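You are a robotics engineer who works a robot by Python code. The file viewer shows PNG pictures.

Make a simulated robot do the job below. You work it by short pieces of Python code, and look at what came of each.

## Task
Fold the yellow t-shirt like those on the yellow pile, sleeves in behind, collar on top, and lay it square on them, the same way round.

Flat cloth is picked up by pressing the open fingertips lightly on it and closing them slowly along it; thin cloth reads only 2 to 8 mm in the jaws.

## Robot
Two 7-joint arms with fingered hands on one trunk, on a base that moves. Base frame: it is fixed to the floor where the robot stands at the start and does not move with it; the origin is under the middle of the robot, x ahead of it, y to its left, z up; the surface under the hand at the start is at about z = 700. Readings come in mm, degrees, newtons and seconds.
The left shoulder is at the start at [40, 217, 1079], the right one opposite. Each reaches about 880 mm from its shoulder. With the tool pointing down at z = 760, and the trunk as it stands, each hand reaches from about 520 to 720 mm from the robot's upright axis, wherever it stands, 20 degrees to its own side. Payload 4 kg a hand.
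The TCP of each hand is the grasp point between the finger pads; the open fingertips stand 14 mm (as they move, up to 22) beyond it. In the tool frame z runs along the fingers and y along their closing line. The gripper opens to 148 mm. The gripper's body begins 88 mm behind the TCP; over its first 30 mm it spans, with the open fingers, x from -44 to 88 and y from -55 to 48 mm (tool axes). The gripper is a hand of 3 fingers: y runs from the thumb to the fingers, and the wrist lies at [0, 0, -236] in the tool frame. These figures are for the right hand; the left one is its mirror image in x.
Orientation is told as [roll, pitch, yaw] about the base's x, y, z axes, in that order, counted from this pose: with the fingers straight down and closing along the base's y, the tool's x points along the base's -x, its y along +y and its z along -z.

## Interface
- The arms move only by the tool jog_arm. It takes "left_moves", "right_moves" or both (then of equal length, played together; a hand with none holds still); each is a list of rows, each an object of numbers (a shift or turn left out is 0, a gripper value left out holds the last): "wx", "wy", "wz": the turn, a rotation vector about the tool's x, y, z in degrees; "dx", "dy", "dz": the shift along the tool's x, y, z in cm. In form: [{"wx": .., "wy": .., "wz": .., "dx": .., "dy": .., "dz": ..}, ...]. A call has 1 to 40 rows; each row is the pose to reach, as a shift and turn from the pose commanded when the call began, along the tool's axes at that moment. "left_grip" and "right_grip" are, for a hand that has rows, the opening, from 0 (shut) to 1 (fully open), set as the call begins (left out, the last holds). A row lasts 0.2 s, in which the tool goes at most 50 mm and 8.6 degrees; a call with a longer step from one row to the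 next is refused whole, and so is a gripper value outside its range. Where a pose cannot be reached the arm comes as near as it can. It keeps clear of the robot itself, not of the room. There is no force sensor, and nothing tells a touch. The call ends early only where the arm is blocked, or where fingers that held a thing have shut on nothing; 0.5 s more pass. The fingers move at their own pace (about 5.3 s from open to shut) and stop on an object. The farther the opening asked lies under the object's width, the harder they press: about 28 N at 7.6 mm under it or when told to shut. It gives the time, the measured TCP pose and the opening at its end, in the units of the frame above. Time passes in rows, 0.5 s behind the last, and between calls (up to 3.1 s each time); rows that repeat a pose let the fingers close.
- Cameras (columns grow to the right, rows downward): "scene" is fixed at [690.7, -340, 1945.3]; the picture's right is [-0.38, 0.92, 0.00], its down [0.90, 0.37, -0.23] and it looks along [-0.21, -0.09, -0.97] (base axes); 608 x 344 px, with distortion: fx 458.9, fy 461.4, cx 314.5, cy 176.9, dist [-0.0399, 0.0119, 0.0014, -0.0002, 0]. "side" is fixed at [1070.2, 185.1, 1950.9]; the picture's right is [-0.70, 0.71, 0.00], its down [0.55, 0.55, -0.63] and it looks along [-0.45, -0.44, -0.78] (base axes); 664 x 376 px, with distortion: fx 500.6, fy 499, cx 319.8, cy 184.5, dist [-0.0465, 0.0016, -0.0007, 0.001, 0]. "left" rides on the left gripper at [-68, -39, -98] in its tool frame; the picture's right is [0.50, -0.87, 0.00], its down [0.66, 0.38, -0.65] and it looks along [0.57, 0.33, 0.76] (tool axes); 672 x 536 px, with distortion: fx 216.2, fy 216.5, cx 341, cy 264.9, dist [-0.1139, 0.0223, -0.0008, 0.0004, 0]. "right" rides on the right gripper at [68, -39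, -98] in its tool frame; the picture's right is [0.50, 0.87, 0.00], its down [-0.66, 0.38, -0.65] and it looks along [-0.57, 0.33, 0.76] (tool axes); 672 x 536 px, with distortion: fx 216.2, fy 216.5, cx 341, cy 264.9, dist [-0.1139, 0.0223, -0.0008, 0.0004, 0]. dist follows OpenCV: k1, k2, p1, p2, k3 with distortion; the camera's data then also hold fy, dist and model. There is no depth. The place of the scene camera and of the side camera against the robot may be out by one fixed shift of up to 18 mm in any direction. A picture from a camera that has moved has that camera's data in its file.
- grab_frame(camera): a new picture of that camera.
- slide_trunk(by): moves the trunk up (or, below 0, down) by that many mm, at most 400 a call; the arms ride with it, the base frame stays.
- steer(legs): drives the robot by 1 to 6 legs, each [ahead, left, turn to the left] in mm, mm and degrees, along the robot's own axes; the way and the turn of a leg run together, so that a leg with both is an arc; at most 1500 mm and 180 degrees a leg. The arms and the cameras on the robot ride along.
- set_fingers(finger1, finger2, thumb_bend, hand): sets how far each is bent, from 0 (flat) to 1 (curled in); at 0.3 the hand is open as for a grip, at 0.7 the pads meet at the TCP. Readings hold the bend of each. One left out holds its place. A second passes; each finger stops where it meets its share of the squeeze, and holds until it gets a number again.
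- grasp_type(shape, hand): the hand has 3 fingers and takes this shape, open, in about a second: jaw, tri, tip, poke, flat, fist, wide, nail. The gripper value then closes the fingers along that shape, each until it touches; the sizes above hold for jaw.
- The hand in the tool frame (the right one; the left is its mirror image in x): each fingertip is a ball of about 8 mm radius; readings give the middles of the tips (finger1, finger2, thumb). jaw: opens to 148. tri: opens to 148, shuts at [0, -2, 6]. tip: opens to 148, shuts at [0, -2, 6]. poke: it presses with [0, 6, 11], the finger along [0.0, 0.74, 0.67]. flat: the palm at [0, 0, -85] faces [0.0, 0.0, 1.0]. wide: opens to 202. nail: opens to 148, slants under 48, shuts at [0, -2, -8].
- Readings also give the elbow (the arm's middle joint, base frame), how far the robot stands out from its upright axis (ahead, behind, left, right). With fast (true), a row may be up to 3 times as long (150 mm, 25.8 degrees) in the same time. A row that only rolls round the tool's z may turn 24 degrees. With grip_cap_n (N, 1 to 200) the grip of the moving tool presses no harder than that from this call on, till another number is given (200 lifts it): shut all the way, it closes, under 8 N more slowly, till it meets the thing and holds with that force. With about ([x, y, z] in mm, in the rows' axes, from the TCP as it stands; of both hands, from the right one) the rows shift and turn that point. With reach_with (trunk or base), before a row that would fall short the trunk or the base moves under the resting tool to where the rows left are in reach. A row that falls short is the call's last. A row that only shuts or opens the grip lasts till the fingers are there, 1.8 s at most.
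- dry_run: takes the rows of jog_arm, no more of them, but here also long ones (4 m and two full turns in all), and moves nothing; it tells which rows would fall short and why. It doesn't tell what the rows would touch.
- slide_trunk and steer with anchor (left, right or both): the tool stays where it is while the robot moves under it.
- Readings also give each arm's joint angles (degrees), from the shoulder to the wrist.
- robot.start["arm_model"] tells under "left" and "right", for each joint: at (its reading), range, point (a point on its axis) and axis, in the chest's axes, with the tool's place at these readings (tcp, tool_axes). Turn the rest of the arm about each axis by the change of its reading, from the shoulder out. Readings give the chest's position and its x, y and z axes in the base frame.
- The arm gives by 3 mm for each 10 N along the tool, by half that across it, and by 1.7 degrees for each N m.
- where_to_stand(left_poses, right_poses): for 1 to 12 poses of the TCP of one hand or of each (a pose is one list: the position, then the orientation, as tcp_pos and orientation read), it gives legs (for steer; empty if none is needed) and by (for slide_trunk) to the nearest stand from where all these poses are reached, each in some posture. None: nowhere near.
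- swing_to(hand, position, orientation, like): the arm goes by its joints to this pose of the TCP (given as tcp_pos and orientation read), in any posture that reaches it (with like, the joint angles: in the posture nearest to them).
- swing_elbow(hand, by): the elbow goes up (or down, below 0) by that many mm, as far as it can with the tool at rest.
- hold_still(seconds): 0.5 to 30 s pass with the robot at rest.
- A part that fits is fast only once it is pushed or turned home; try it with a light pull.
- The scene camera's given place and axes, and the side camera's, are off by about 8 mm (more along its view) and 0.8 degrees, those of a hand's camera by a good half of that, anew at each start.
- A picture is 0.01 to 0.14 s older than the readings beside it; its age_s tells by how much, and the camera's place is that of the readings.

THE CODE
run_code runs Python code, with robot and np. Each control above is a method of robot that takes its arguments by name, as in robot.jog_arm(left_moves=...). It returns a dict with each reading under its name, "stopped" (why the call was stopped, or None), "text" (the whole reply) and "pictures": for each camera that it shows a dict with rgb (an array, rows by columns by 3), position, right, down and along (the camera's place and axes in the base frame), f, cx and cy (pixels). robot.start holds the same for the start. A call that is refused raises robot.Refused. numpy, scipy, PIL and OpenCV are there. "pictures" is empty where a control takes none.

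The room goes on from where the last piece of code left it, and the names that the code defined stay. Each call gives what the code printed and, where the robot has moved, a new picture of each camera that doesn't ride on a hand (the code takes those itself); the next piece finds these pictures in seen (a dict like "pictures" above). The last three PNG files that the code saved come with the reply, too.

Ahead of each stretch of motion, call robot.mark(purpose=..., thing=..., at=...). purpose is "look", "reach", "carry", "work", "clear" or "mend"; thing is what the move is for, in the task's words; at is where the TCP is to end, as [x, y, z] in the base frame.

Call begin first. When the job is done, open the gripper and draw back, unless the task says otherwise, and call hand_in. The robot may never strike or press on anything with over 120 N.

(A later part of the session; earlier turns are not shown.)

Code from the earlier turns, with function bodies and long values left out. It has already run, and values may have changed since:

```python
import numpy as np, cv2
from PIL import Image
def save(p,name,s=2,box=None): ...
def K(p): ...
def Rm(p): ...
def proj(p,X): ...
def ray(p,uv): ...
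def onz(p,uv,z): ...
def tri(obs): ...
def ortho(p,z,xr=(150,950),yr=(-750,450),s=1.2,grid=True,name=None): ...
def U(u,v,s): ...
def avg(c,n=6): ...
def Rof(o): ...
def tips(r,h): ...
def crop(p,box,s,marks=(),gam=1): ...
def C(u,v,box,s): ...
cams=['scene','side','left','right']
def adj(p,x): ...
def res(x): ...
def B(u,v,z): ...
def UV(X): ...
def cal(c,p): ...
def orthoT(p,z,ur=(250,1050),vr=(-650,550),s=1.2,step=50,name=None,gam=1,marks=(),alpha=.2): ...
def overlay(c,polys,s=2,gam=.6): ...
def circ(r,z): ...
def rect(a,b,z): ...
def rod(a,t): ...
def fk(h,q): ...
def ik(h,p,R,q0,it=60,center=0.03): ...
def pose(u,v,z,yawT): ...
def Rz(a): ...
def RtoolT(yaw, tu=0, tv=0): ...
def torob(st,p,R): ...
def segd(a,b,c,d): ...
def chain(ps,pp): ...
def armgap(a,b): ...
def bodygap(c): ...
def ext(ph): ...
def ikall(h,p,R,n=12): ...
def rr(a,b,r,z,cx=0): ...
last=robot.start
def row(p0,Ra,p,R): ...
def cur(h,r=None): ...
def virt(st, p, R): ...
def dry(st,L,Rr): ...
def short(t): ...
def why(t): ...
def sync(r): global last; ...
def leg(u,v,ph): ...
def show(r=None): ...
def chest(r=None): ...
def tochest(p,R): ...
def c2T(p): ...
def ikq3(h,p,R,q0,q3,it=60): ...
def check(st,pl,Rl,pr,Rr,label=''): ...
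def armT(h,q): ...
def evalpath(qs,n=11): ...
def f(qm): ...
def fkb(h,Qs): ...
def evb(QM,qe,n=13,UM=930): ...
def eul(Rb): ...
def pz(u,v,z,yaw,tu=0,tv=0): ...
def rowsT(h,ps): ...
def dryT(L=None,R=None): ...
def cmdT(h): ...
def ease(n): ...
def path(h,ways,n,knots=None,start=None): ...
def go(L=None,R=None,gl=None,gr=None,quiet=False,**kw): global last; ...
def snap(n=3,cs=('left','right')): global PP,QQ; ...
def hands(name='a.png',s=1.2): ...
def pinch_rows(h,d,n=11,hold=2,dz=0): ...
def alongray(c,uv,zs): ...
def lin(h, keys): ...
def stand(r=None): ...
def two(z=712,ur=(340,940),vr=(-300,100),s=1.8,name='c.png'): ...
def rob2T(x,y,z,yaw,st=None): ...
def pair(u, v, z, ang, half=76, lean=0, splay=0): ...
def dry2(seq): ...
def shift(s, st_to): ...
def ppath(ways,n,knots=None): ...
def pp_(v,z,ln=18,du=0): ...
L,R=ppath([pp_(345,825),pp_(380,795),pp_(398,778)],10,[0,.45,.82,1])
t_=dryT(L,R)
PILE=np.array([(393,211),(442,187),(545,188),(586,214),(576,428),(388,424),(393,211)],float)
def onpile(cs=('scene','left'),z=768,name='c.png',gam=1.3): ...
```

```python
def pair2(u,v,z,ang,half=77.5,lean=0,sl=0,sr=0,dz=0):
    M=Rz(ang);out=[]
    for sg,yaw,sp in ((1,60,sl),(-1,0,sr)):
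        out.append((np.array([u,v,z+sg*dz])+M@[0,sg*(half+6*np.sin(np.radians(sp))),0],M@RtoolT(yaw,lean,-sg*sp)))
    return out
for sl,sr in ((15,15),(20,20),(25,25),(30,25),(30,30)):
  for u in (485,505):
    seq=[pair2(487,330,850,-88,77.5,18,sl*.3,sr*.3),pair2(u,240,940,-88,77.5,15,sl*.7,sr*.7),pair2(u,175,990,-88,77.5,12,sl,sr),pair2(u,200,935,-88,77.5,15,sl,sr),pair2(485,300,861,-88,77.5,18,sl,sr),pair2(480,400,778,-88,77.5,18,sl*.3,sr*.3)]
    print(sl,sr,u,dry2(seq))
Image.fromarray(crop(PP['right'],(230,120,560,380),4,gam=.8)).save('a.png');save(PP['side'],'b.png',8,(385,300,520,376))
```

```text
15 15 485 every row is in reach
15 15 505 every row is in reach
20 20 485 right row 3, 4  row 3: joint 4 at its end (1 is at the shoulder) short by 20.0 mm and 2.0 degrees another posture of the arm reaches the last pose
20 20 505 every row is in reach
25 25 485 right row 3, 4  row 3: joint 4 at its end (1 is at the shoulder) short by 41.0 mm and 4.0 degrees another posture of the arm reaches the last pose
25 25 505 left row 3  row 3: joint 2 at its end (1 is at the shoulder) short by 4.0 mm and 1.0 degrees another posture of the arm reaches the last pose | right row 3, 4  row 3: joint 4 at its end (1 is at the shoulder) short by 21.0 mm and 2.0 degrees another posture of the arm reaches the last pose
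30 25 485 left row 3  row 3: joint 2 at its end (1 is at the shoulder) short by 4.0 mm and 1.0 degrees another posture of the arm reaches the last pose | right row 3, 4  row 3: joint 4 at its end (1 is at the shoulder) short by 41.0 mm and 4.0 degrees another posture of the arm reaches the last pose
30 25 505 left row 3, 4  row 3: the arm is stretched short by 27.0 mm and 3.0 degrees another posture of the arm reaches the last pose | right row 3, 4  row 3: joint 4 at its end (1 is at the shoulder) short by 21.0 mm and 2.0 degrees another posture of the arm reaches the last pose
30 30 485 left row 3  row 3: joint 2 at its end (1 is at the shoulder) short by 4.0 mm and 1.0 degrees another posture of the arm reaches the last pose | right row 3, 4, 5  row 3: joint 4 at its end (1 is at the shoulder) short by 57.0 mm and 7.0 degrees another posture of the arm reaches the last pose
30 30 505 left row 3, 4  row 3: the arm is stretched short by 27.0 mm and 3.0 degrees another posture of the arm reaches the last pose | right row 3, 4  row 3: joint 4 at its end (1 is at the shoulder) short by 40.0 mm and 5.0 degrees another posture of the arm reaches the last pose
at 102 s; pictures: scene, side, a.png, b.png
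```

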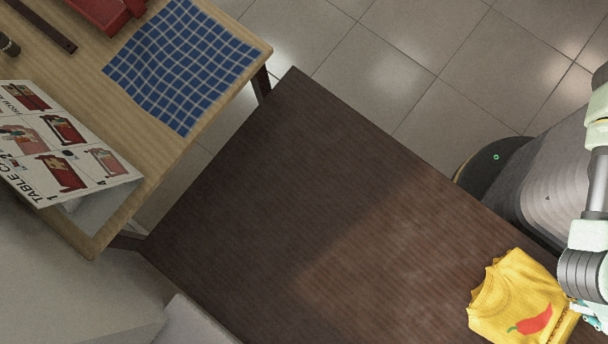

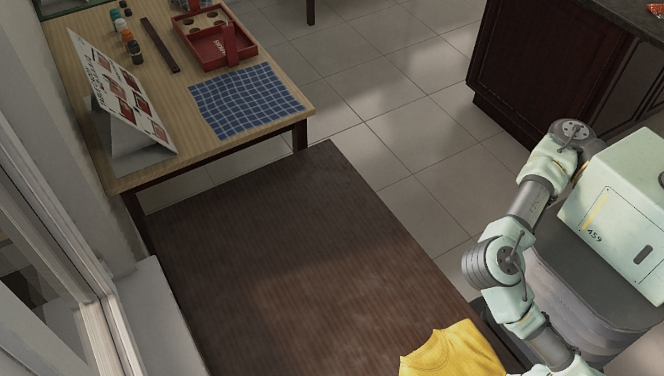

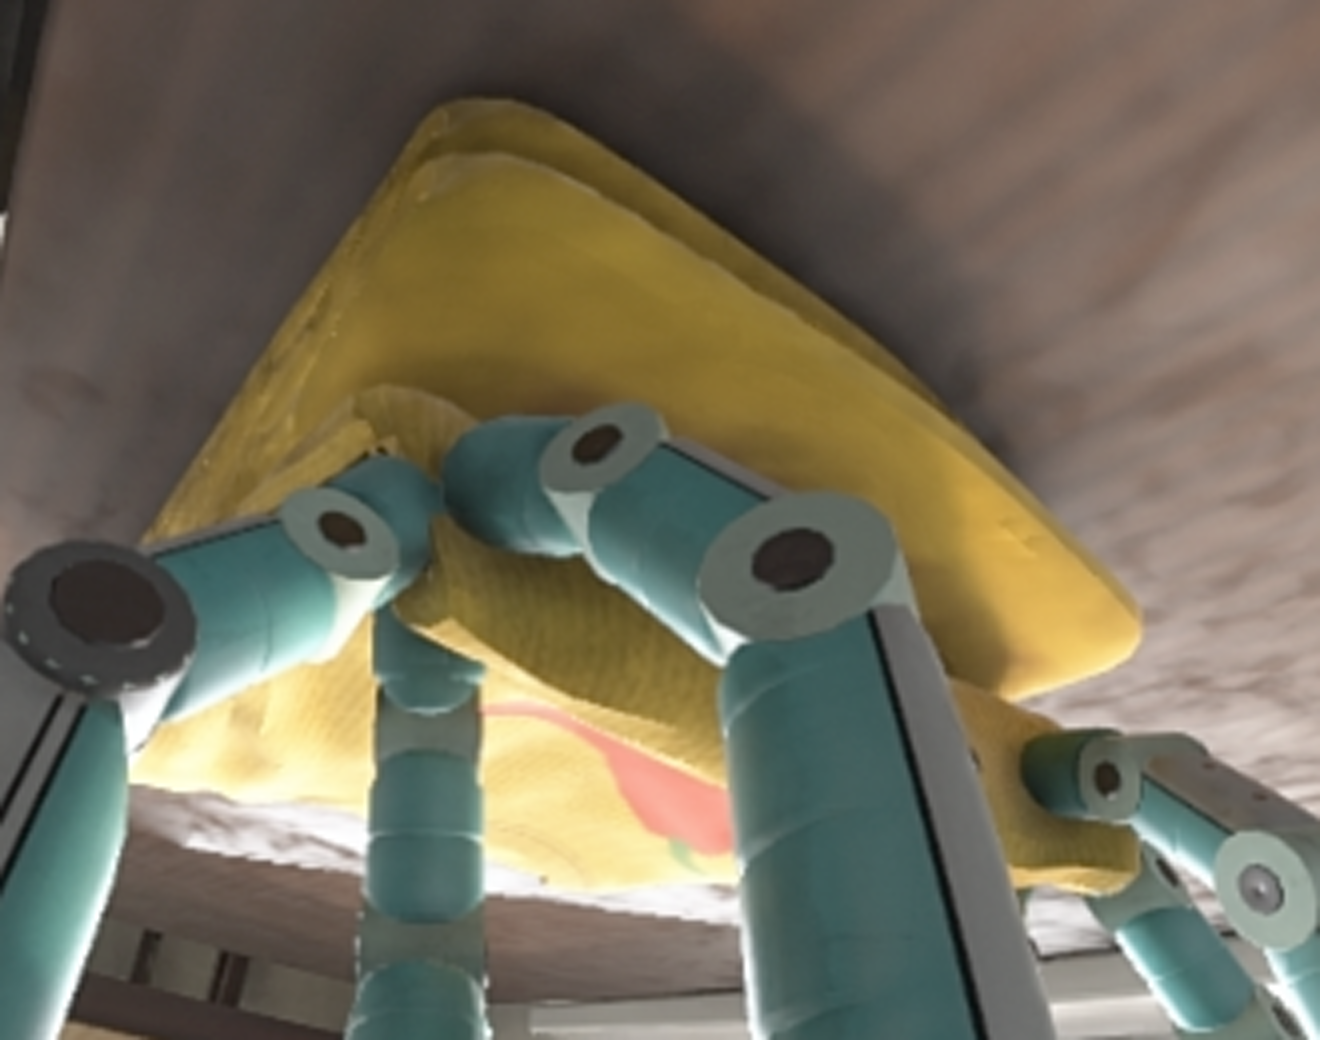

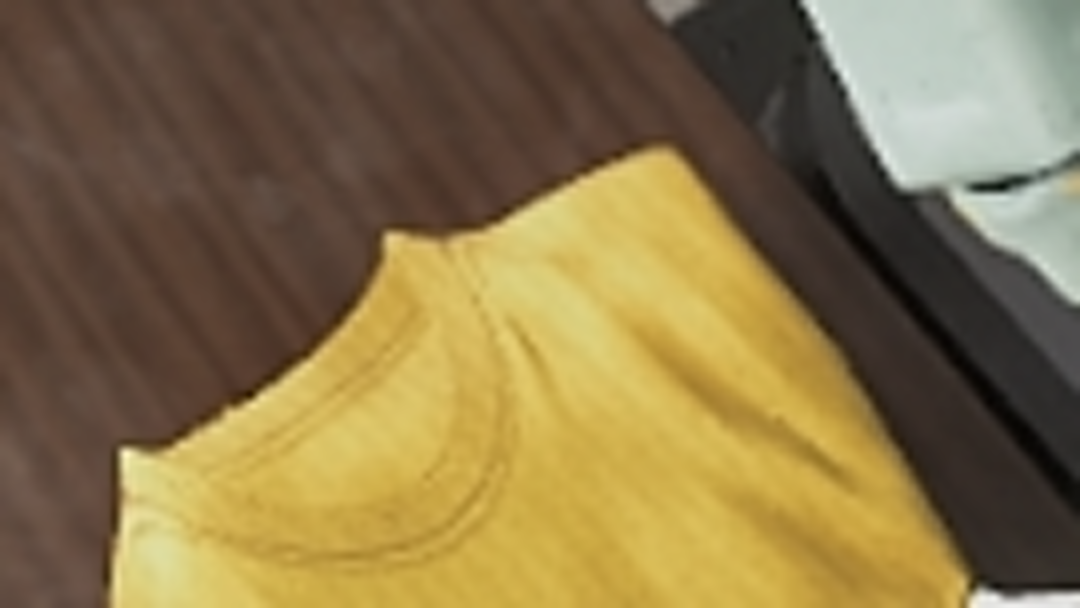

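```python
robot.mark(purpose='mend',thing='folded yellow t-shirt, spread shoulder end',at=B(503,180,1000).round().tolist())
L,R=ppath([pair2(487,335,850,-88,77.5,18,9,9),pair2(497,250,940,-88,77.5,15,17,17),pair2(503,185,1005,-88,77.5,12,22,22)],18,[0,.33,.72,1])
t_=dryT(L,R);print(t_)
if t_.startswith('every'):
    r=go(L,R)
    robot.hold_still(seconds=1.0)
    snap(cs=cams);hands()
    save(PP['scene'],'b.png',6,(410,190,608,344));onpile(('scene','left'),790)
```

```text
every row is in reach
t 107.5 stopped None stand (66.1, 301.7, 0.4, 1148.2)
  left uv [ 582.1  186.7 1004.9] err [-0.6 -1.1 -0.1] ori [-21.8, 12.1, -48.0] open 2.5 q [100, -12, -100, 36, -91, 119, -112] elbow [ 452.  420. 1208.]
     tips [[-4.7, 7.0, 6.7], [13.6, 6.5, 4.5], [0.3, -5.8, 6.1]] z [ 995.3 1001.3 1001.5] bend [0.7, 0.67, 0.7]
  right uv [ 423.4  181.6 1004.2] err [ 0.1 -0.6 -0.8] ori [21.8, -12.0, -103.6] open 0.0 q [126, 21, -109, 144, 121, -97, 144] elbow [ 400.  -13. 1346.]
     tips [[13.7, 6.8, 4.9], [-9.5, 8.9, 4.9], [-0.2, -1.7, 6.1]] z [ 999.4 1005.   998.1] bend [0.67, 0.68, 0.7]
at 109 s; pictures: scene, side, a.png, b.png, c.png
```

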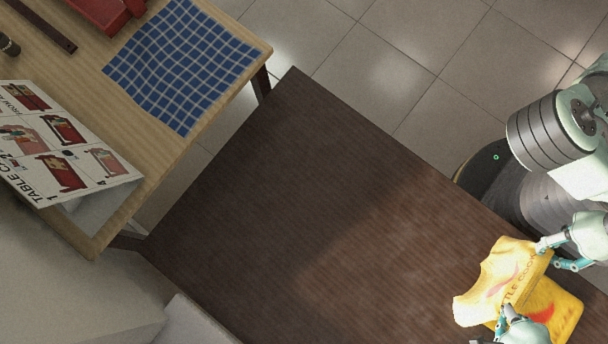

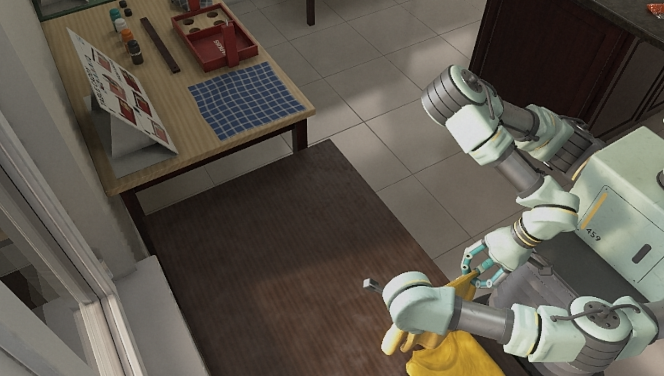

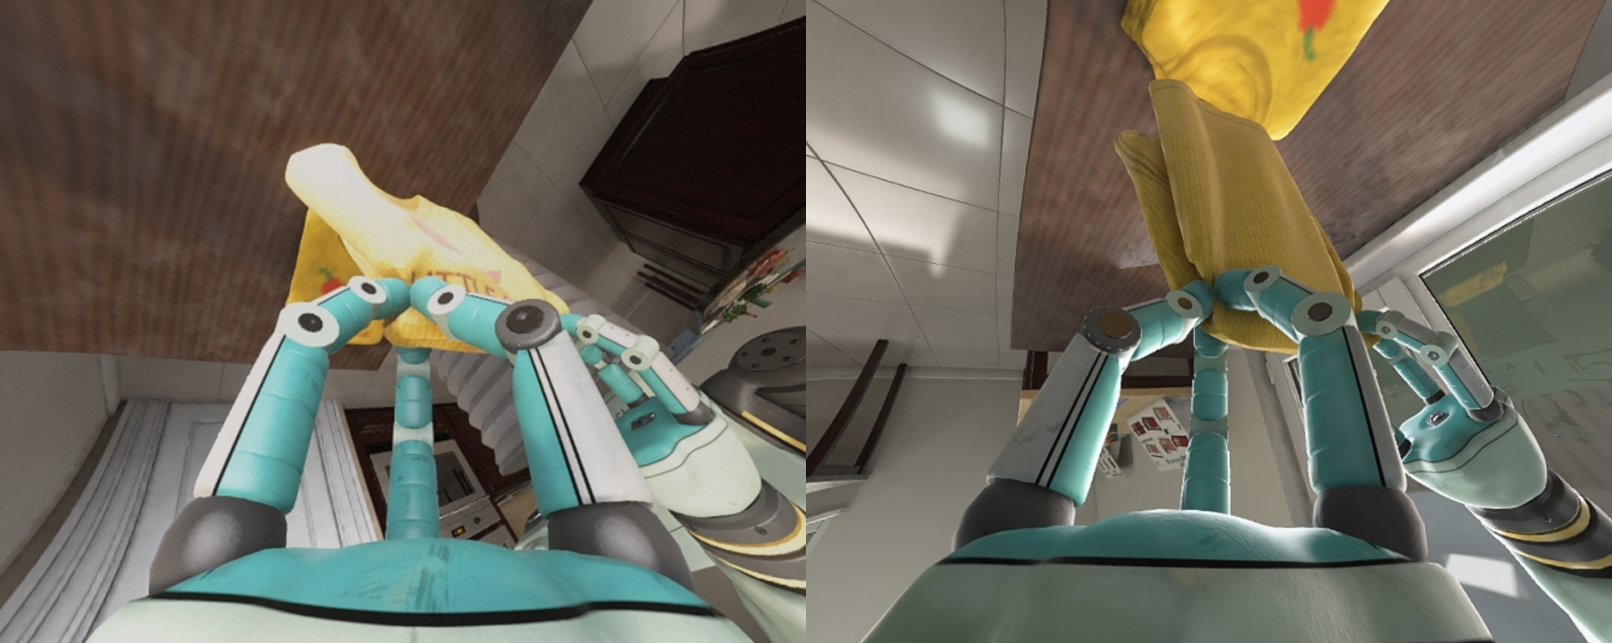

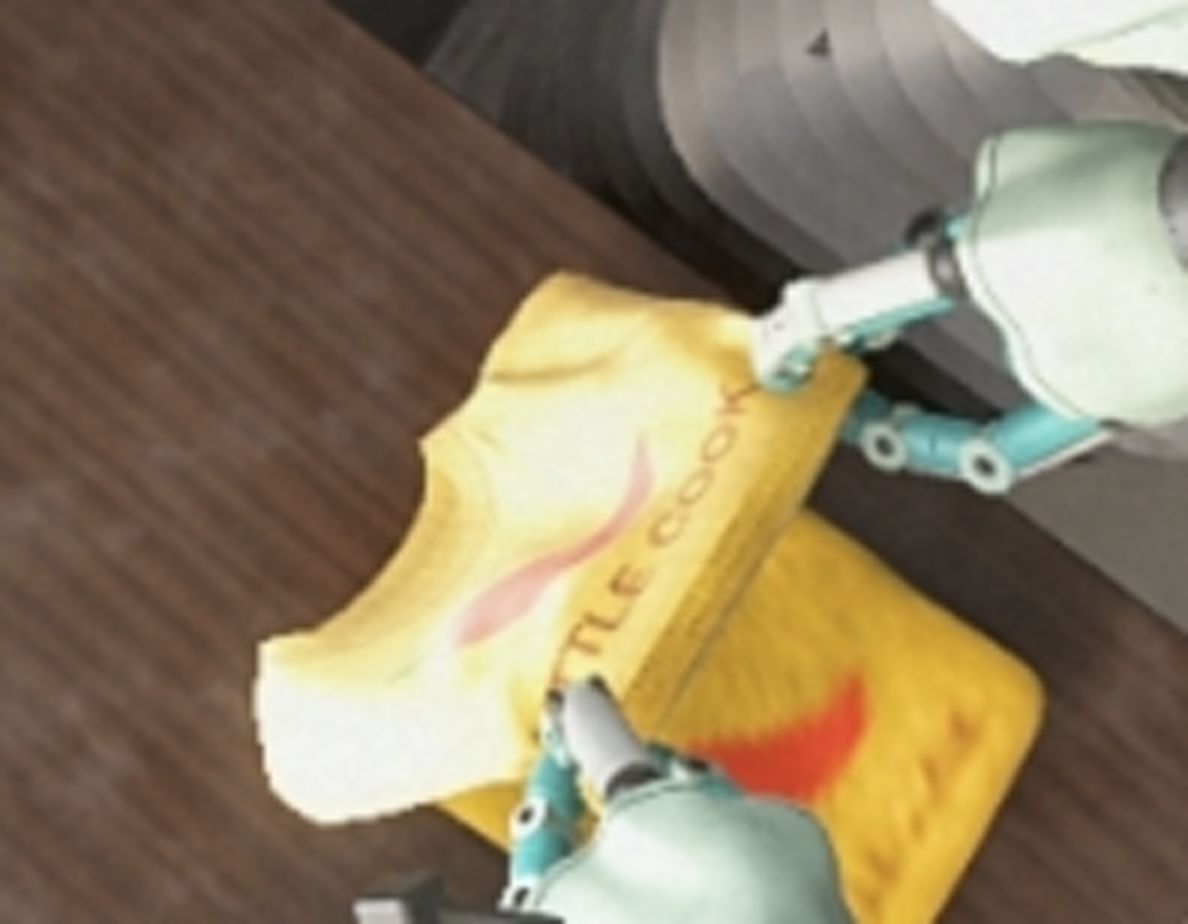

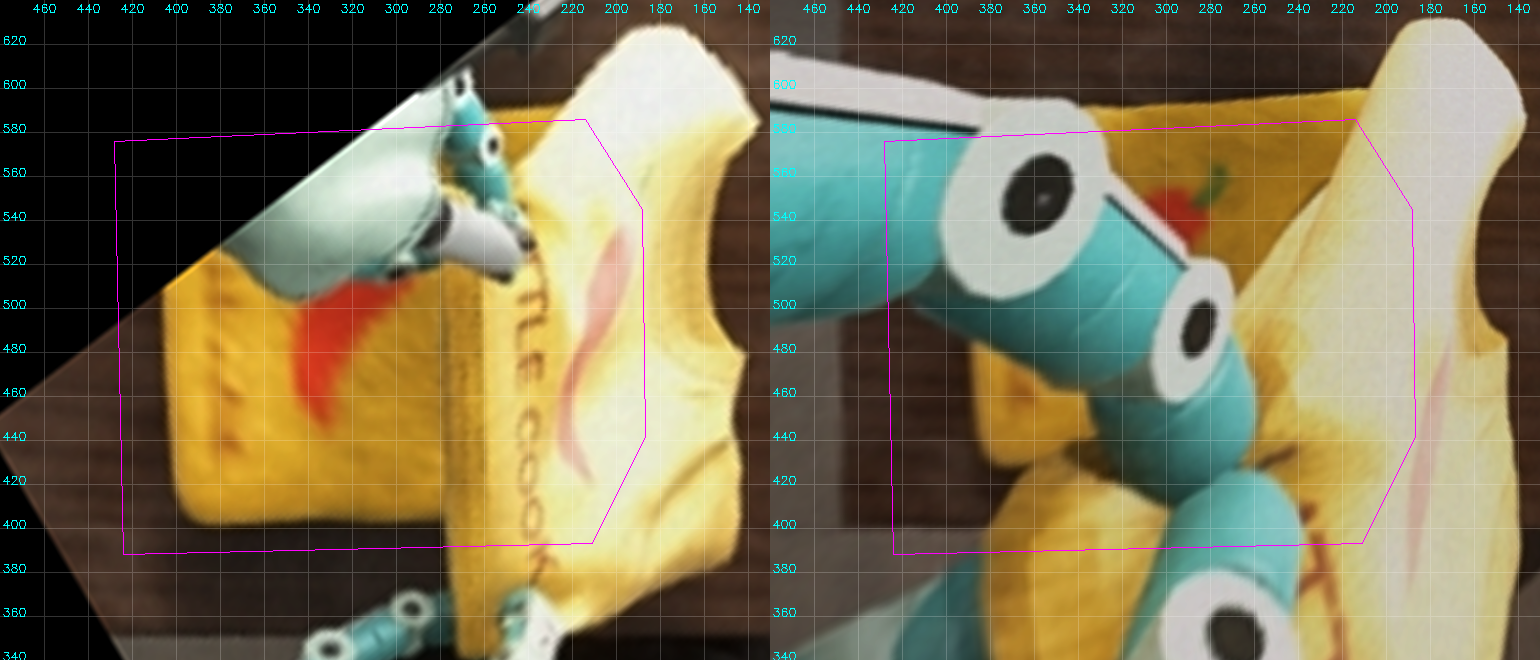

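```python
robot.mark(purpose='carry',thing='folded yellow t-shirt onto the yellow pile',at=B(482,408,775).round().tolist())
W=[pair2(484,160,975,-90,77.5,16,10,10),pair2(477,165,948,-92,77.5,18,8,8),pair2(476,205,930,-92,77.5,18,8,8),pair2(477,260,893,-92,77.5,18,8,8),pair2(480,345,826,-92,77.5,18,8,8),pair2(482,385,793,-92,77.5,20,6,6),pair2(482,406,777,-92,77.5,22,5,5)]
L,R=ppath(W,28,[0,.12,.22,.35,.53,.79,.92,1])
t_=dryT(L,R);print(t_)
if t_.startswith('every'):
    r=go(L,R)
    snap(cs=cams);hands()
    save(PP['scene'],'b.png',6,(410,190,608,344));onpile()
```

```text
every row is in reach
t 115.6 stopped None stand (66.0, 304.7, 0.4, 1149.0)
  left uv [559.8 401.5 776.6] err [-0.2 -1.8 -0.4] ori [-21.5, -6.4, -47.0] open 2.5 q [77, 33, -97, 90, -103, 72, -91] elbow [ 414.  699. 1073.]
     tips [[-4.7, 7.0, 6.7], [13.6, 6.5, 4.5], [0.3, -5.8, 6.1]] z [768.4 768.6 773. ] bend [0.7, 0.67, 0.7]
  right uv [404.6 408.6 777.2] err [ 0.6 -0.1  0.2] ori [5.1, -21.7, -107.3] open 0.0 q [87, -21, -116, 86, 124, -105, 143] elbow [ 435.  247. 1117.]
     tips [[11.7, 7.0, 5.9], [-9.5, 8.9, 4.9], [0.3, -1.6, 6.4]] z [768.  776.9 771. ] bend [0.67, 0.68, 0.7]
at 120 s; pictures: scene, side, a.png, b.png, c.png
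```

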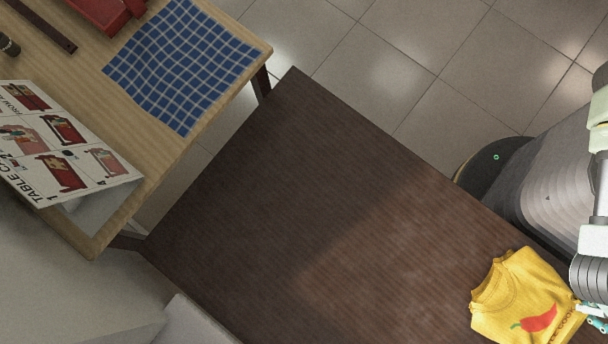

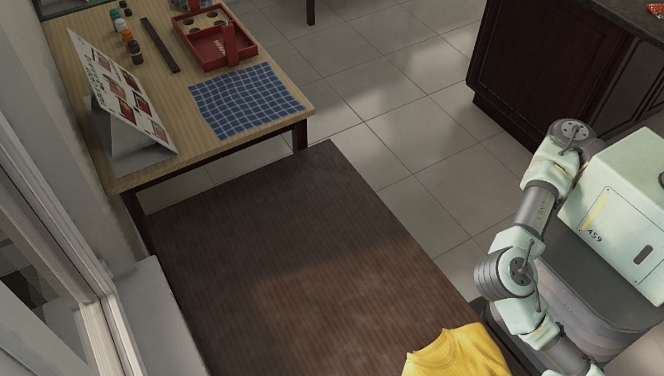

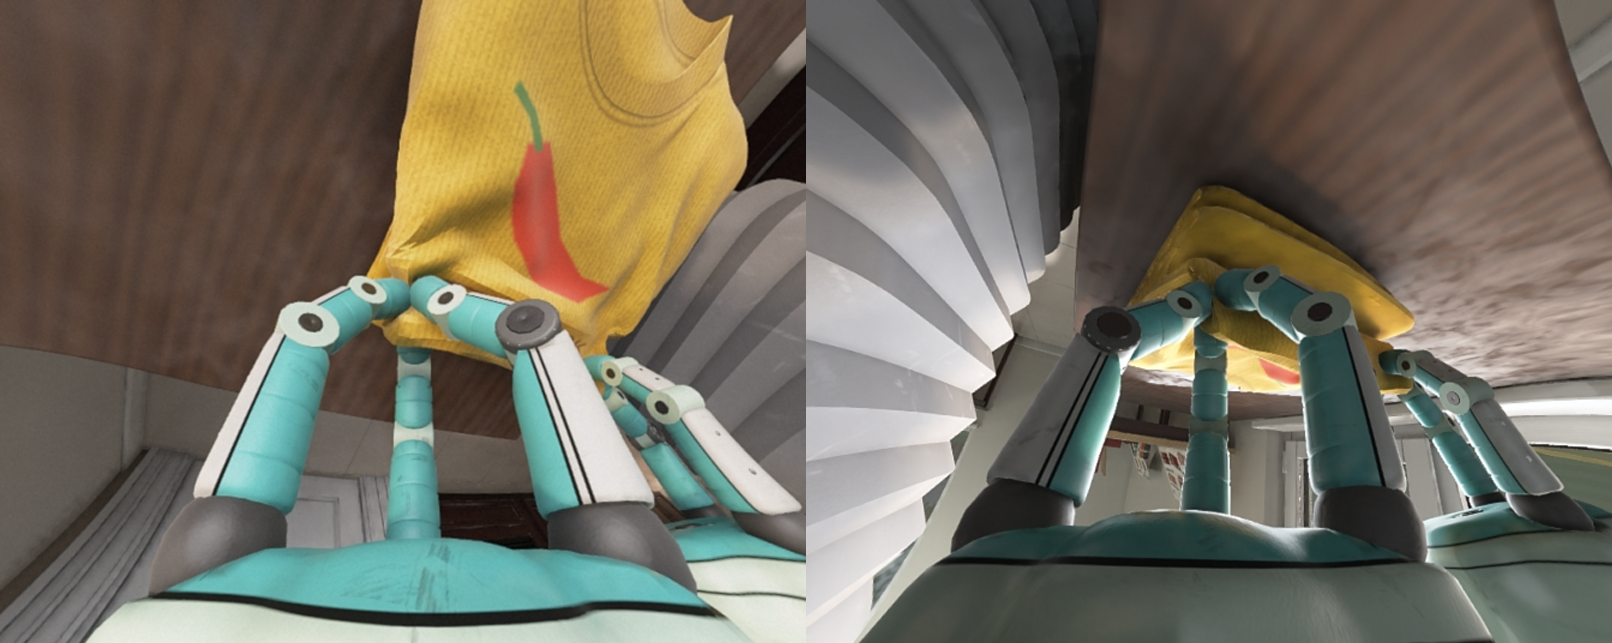

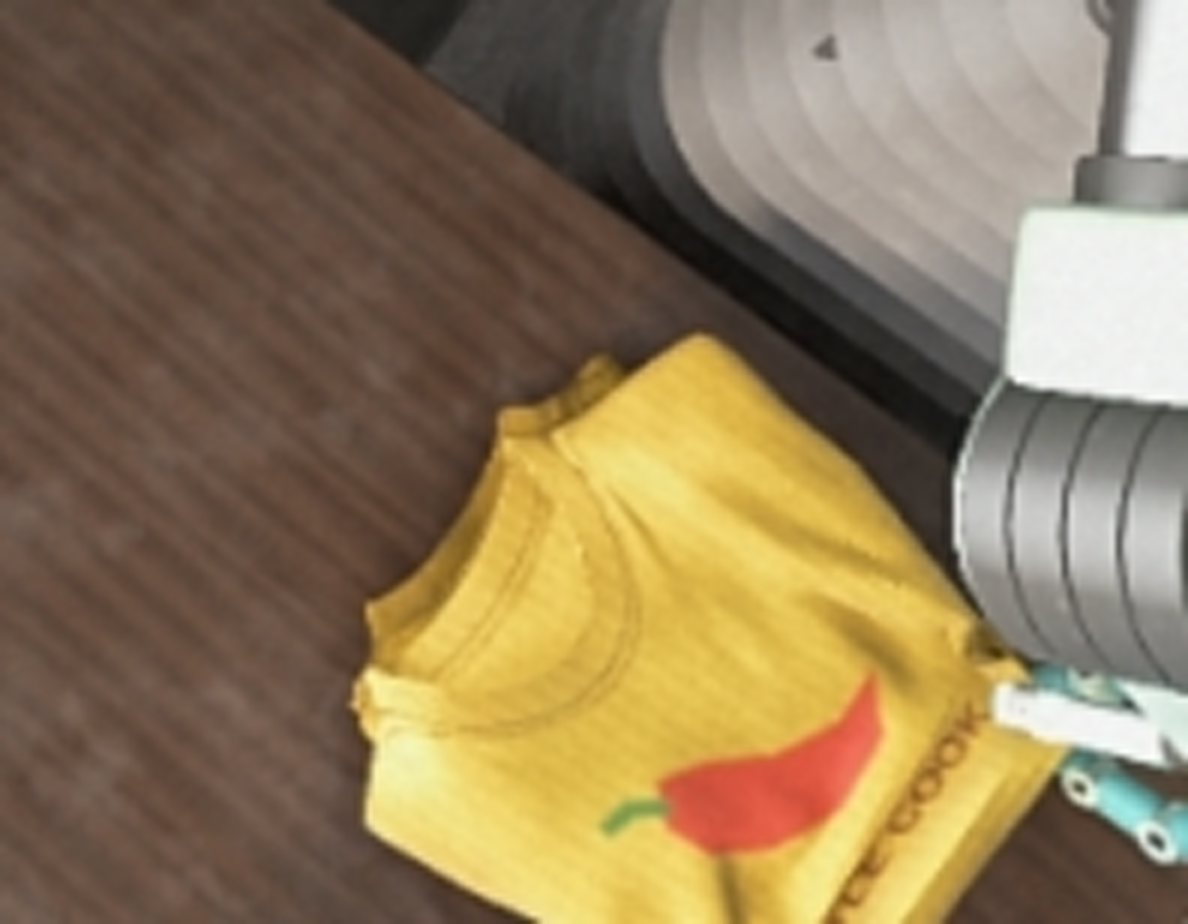

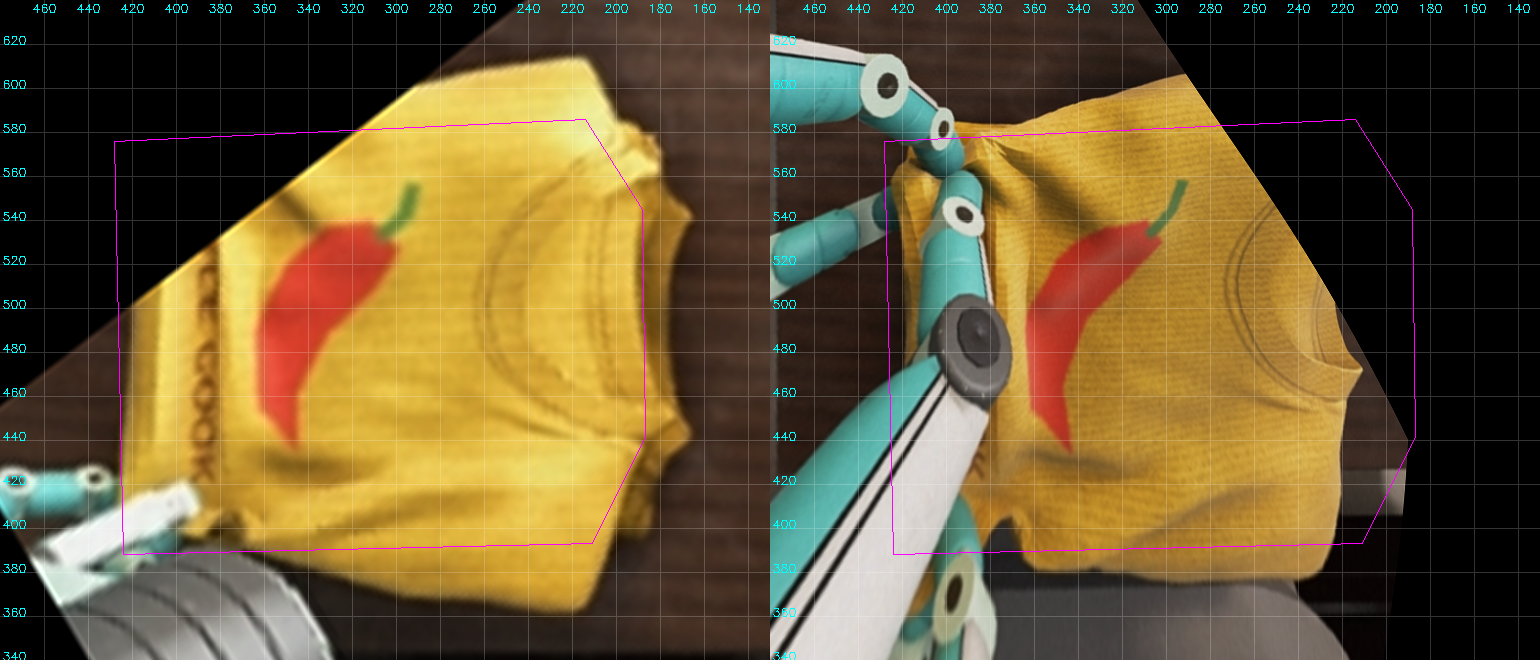

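```python
robot.mark(purpose='clear',thing='folded yellow t-shirt',at=B(482,420,880).round().tolist())
a=pair2(482,409,774,-89,77.5,22,5,5)
r=go(lin('left',[(3,a[0])]),lin('right',[(3,a[1])]),quiet=True)
K_=[(3,pair2(482,413,776,-89,80,22,4,4)),(7,pair2(482,424,790,-89,88,18,2,2)),(14,pair2(484,415,875,-89,95,5,0,0))]
L=lin('left',[(i,w[0]) for i,w in K_]);R=lin('right',[(i,w[1]) for i,w in K_])
t_=dryT(L,R);print(t_)
if t_.startswith('every'):
    r=go(L,R,gl=64/148,gr=64/148)
    snap(cs=cams);hands()
    save(PP['scene'],'b.png',6,(410,190,608,344));onpile(('scene','left'),772)
```

```text
every row is in reach
t 125.5 stopped None stand (66.3, 304.1, 0.4, 1149.6)
  left uv [579.3 415.7 874.7] err [ 0.3 -1.  -0.3] ori [-4.5, -2.6, -44.4] open 65.3 q [94, 29, -103, 96, -111, 88, -79] elbow [ 436.  673. 1167.]
     tips [[-35.1, 20.3, 6.0], [34.6, 19.4, 6.2], [0.4, -40.3, 5.9]] z [868.7 865.4 872. ] bend [0.53, 0.53, 0.52]
  right uv [389.1 413.1 874.9] err [ 0.  -0.2 -0.1] ori [0.0, -5.0, -104.3] open 65.3 q [94, -8, -101, 105, 123, -100, 143] elbow [ 464.  170. 1169.]
     tips [[35.4, 20.1, 5.4], [-35.2, 20.5, 5.7], [0.3, -39.8, 5.8]] z [866.4 872.3 869.1] bend [0.53, 0.53, 0.52]
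at 125 s; pictures: scene, side, a.png, b.png, c.png
```

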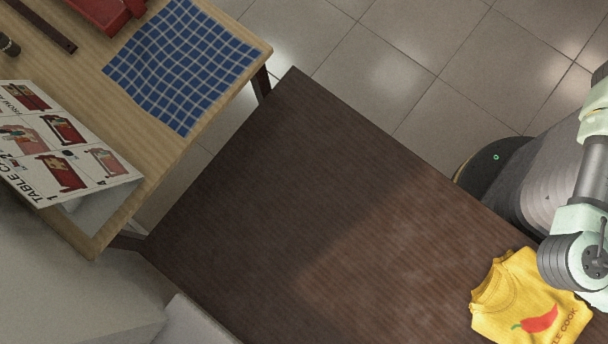

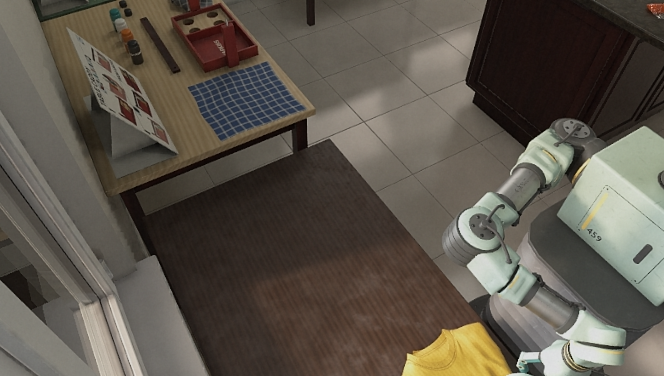

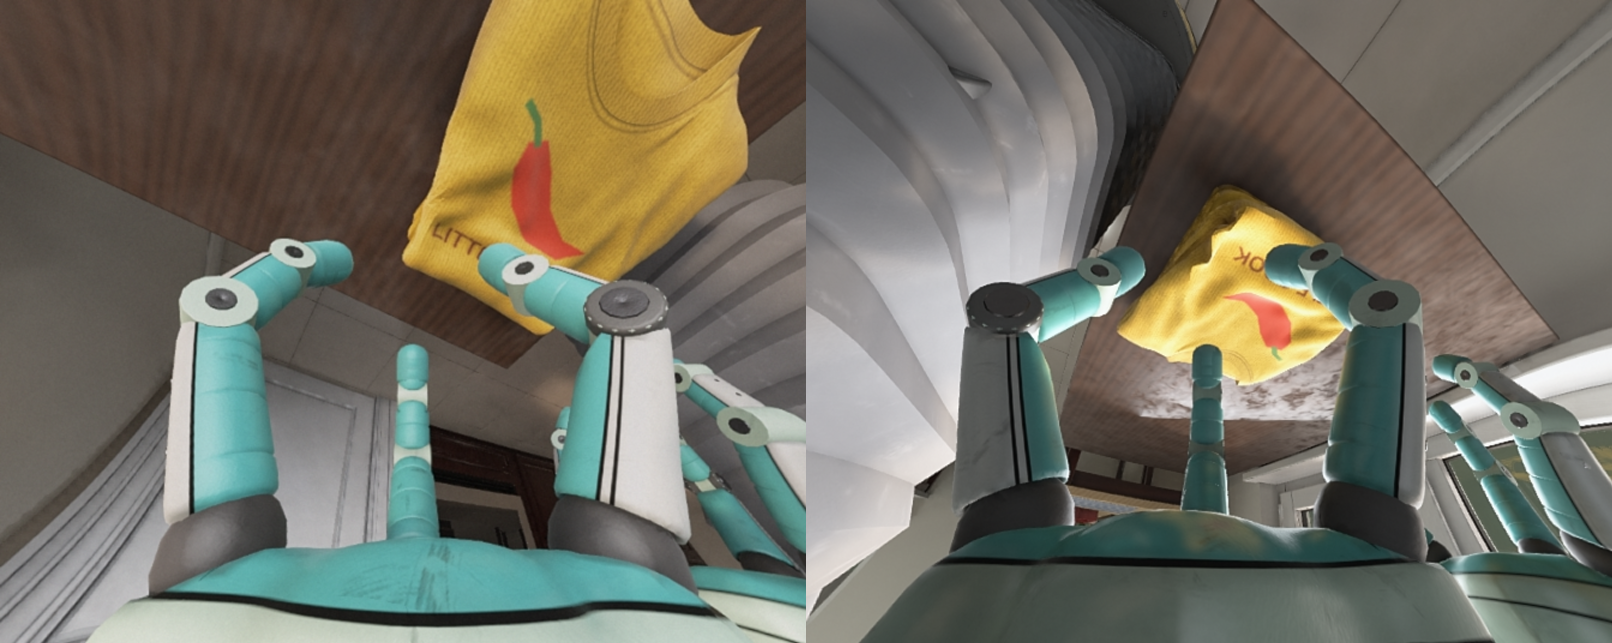

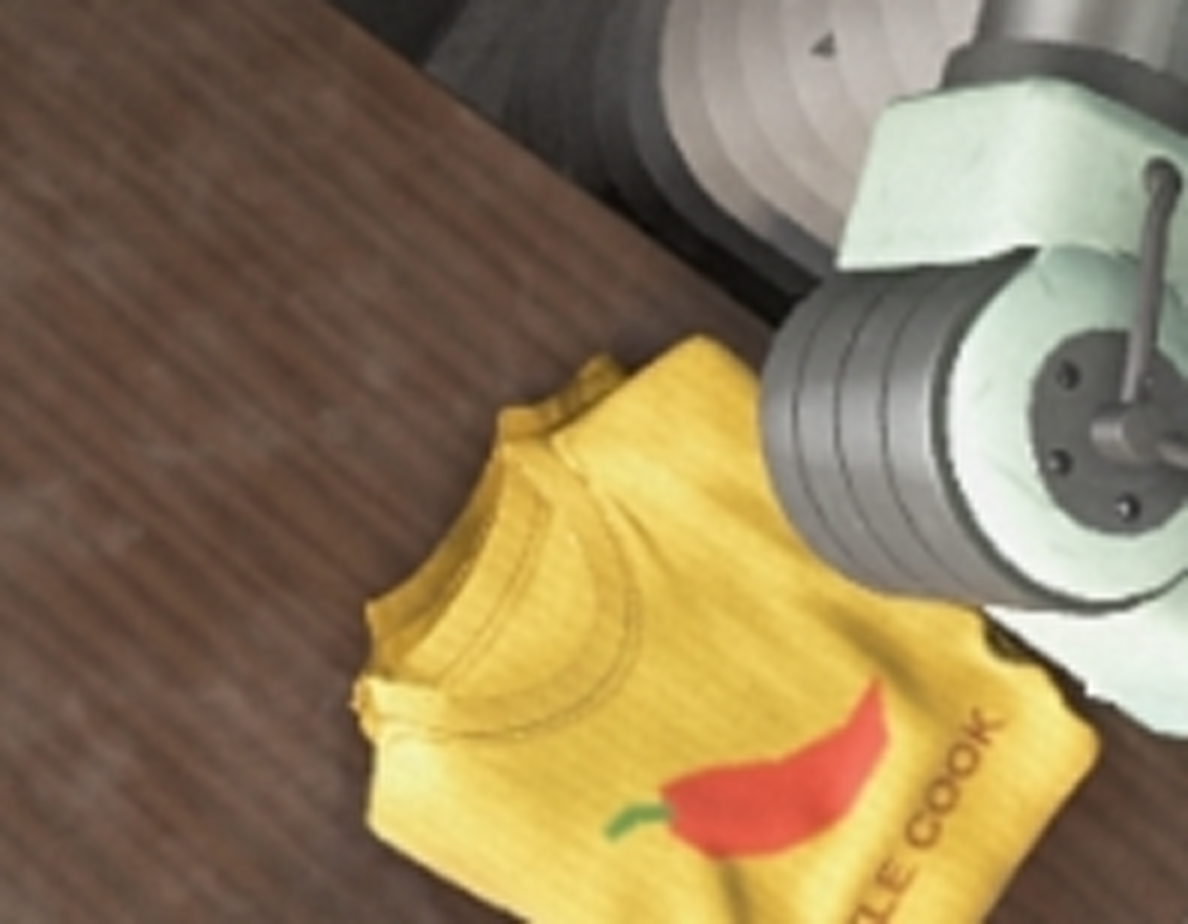

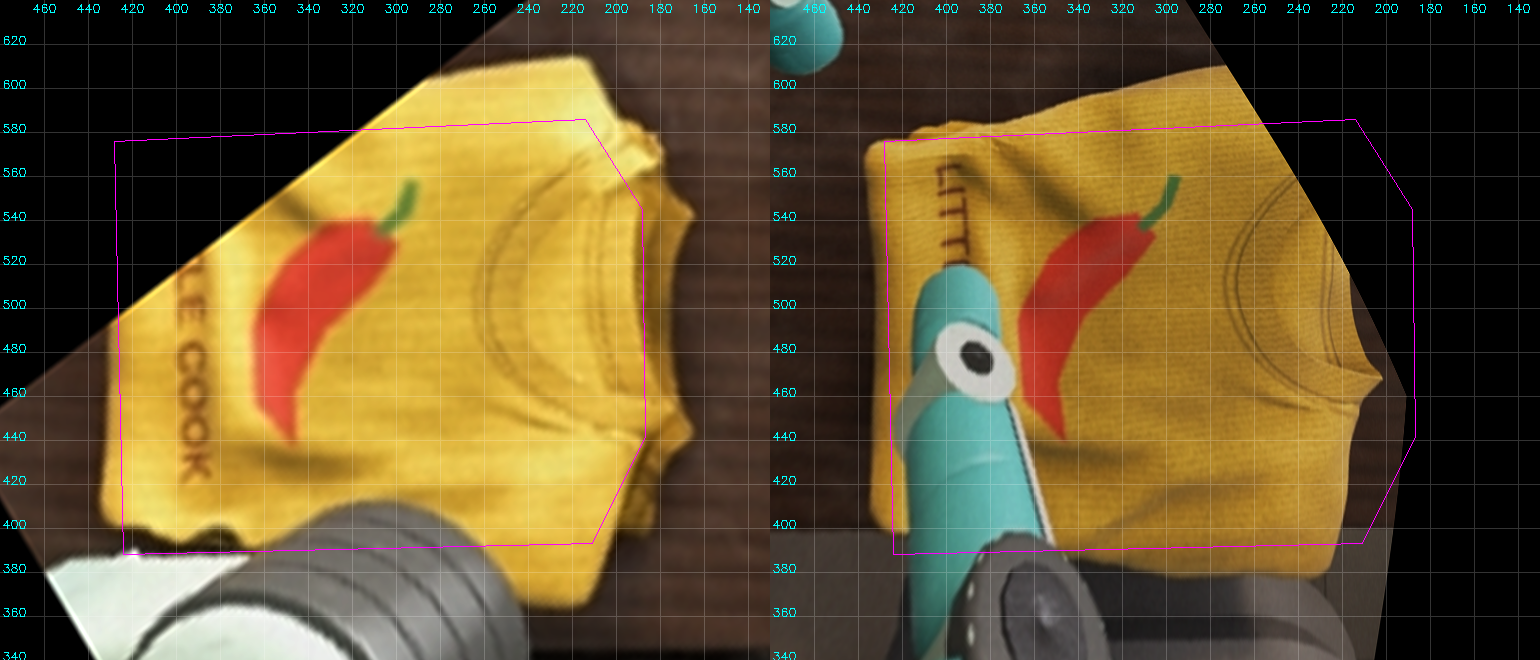

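```python
import inspect
snap(3,('left','right','scene','side'))
hands('a.png',1.3)
a=orthoT(QQ['scene'],768,(340,640),(130,480),2.2,0,gam=1.3);b=orthoT(QQ['side'],768,(340,640),(130,480),2.2,0,gam=1.3)
Image.fromarray(np.hstack([a,b])).save('b.png')
onpile(('left','right'),768,'c.png')
```

```text
at 125 s; pictures: a.png, b.png, c.png
```

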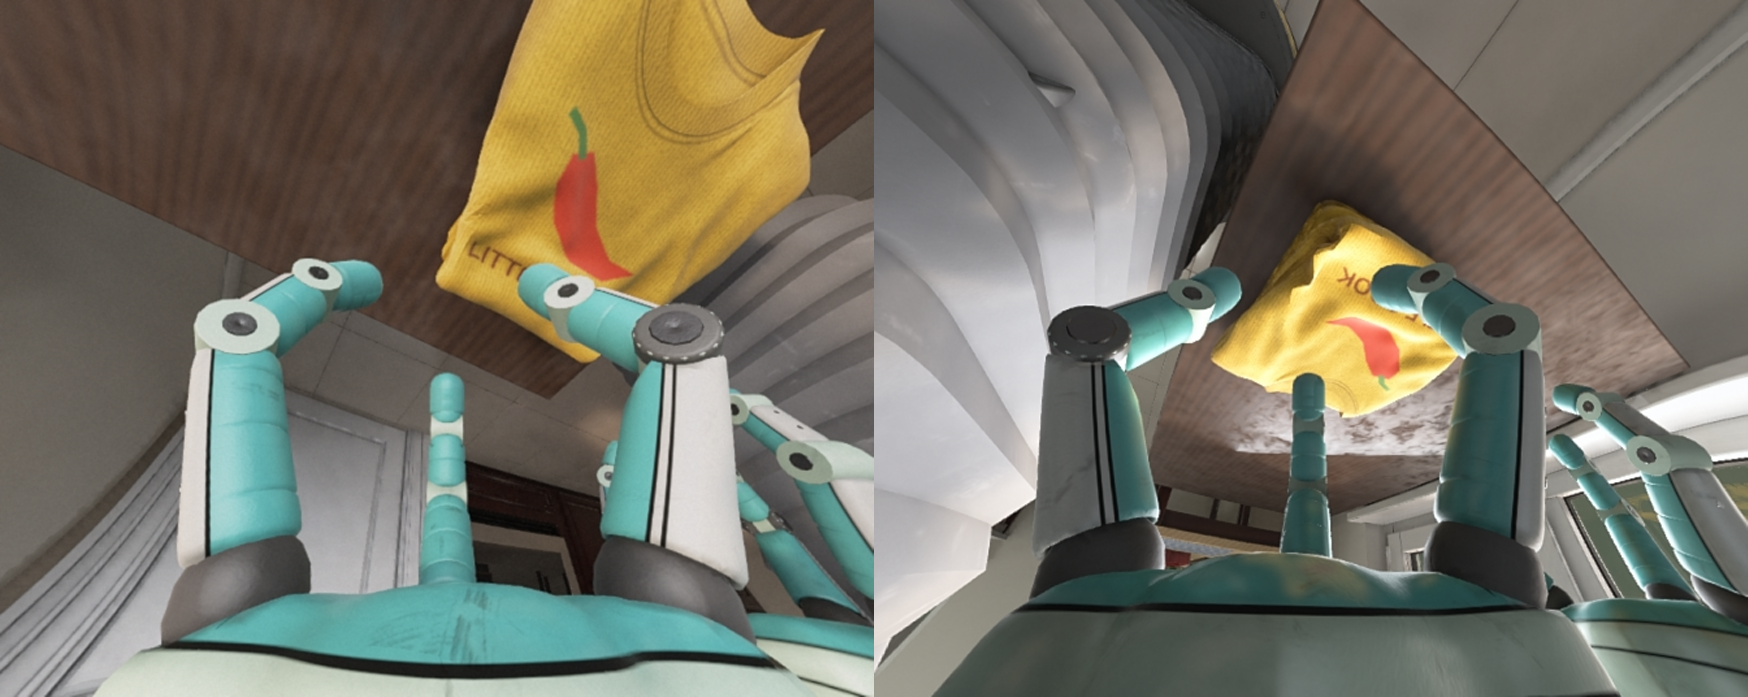

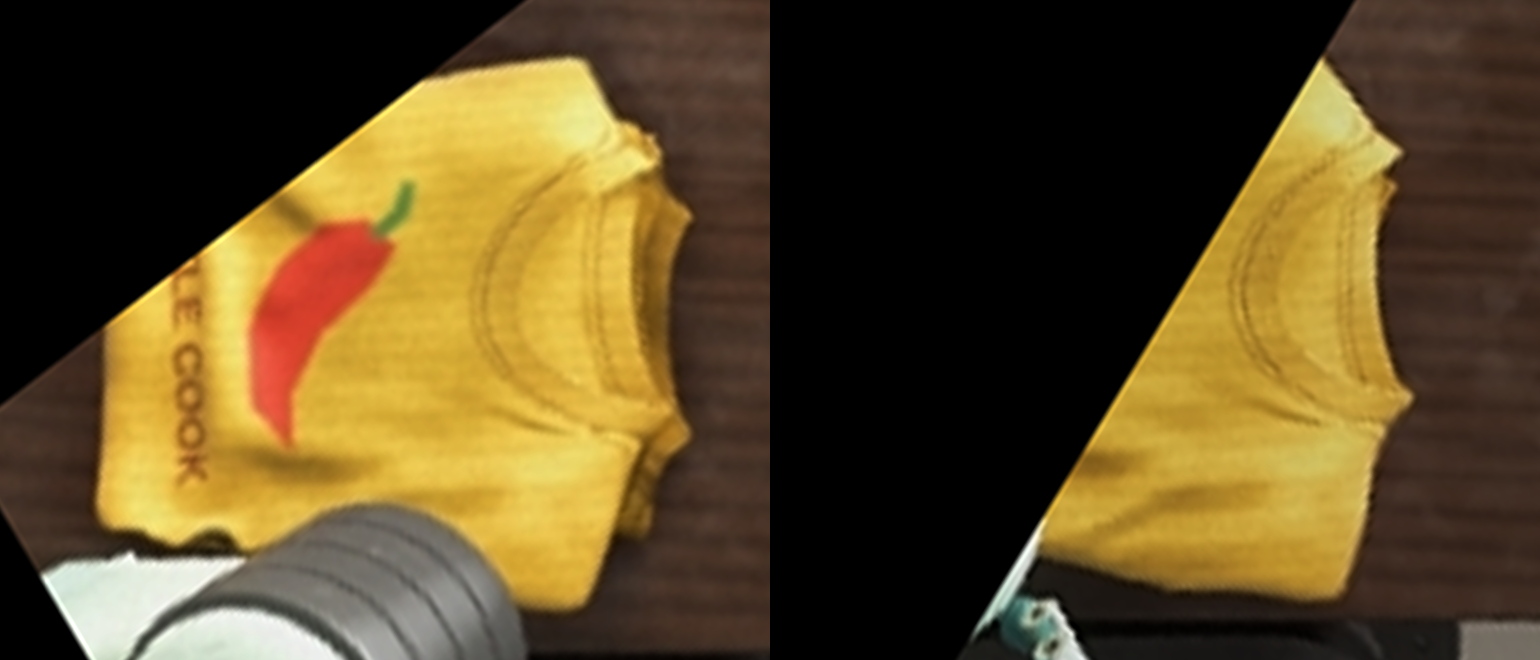

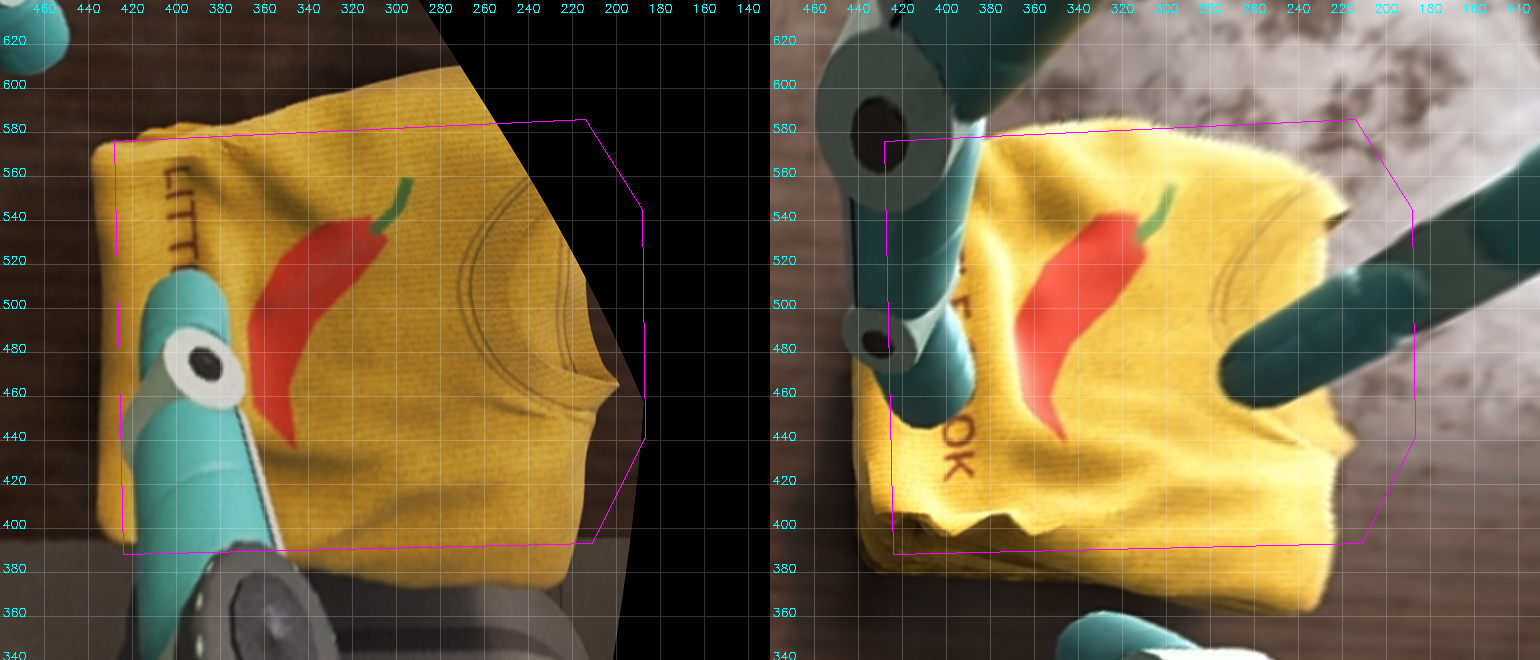

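```python
snap(8,('left','right'))
Image.fromarray(crop(PP['right'],(245,140,465,330),6,gam=1.2)).save('a.png')
Image.fromarray(crop(PP['left'],(325,0,645,290),4,gam=1.0)).save('b.png')
print(robot.start.keys())
show(last)
```

```text
dict_keys(['stopped', 'text', 'time', 'left_tcp_pos', 'left_orientation', 'left_opening', 'left_shape', 'left_bend', 'left_fingertips', 'left_joint angles', 'left_elbow', 'right_tcp_pos', 'right_orientation', 'right_opening', 'right_shape', 'right_bend', 'right_fingertips', 'right_joint angles', 'right_elbow', 'trunk travel left (down, up)', 'robot x, y, heading', 'stands out', 'chest position', 'chest axes', 'pictures', 'arm_model'])
t 125.5 stopped None stand (66.3, 304.1, 0.4, 1149.6)
  left uv [579.3 415.7 874.7] err [ 0.3 -1.  -0.3] ori [-4.5, -2.6, -44.4] open 65.3 q [94, 29, -103, 96, -111, 88, -79] elbow [ 436.  673. 1167.]
     tips [[-35.1, 20.3, 6.0], [34.6, 19.4, 6.2], [0.4, -40.3, 5.9]] z [868.7 865.4 872. ] bend [0.53, 0.53, 0.52]
  right uv [389.1 413.1 874.9] err [ 0.  -0.2 -0.1] ori [0.0, -5.0, -104.3] open 65.3 q [94, -8, -101, 105, 123, -100, 143] elbow [ 464.  170. 1169.]
     tips [[35.4, 20.1, 5.4], [-35.2, 20.5, 5.7], [0.3, -39.8, 5.8]] z [866.4 872.3 869.1] bend [0.53, 0.53, 0.52]
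at 125 s; pictures: a.png, b.png
```

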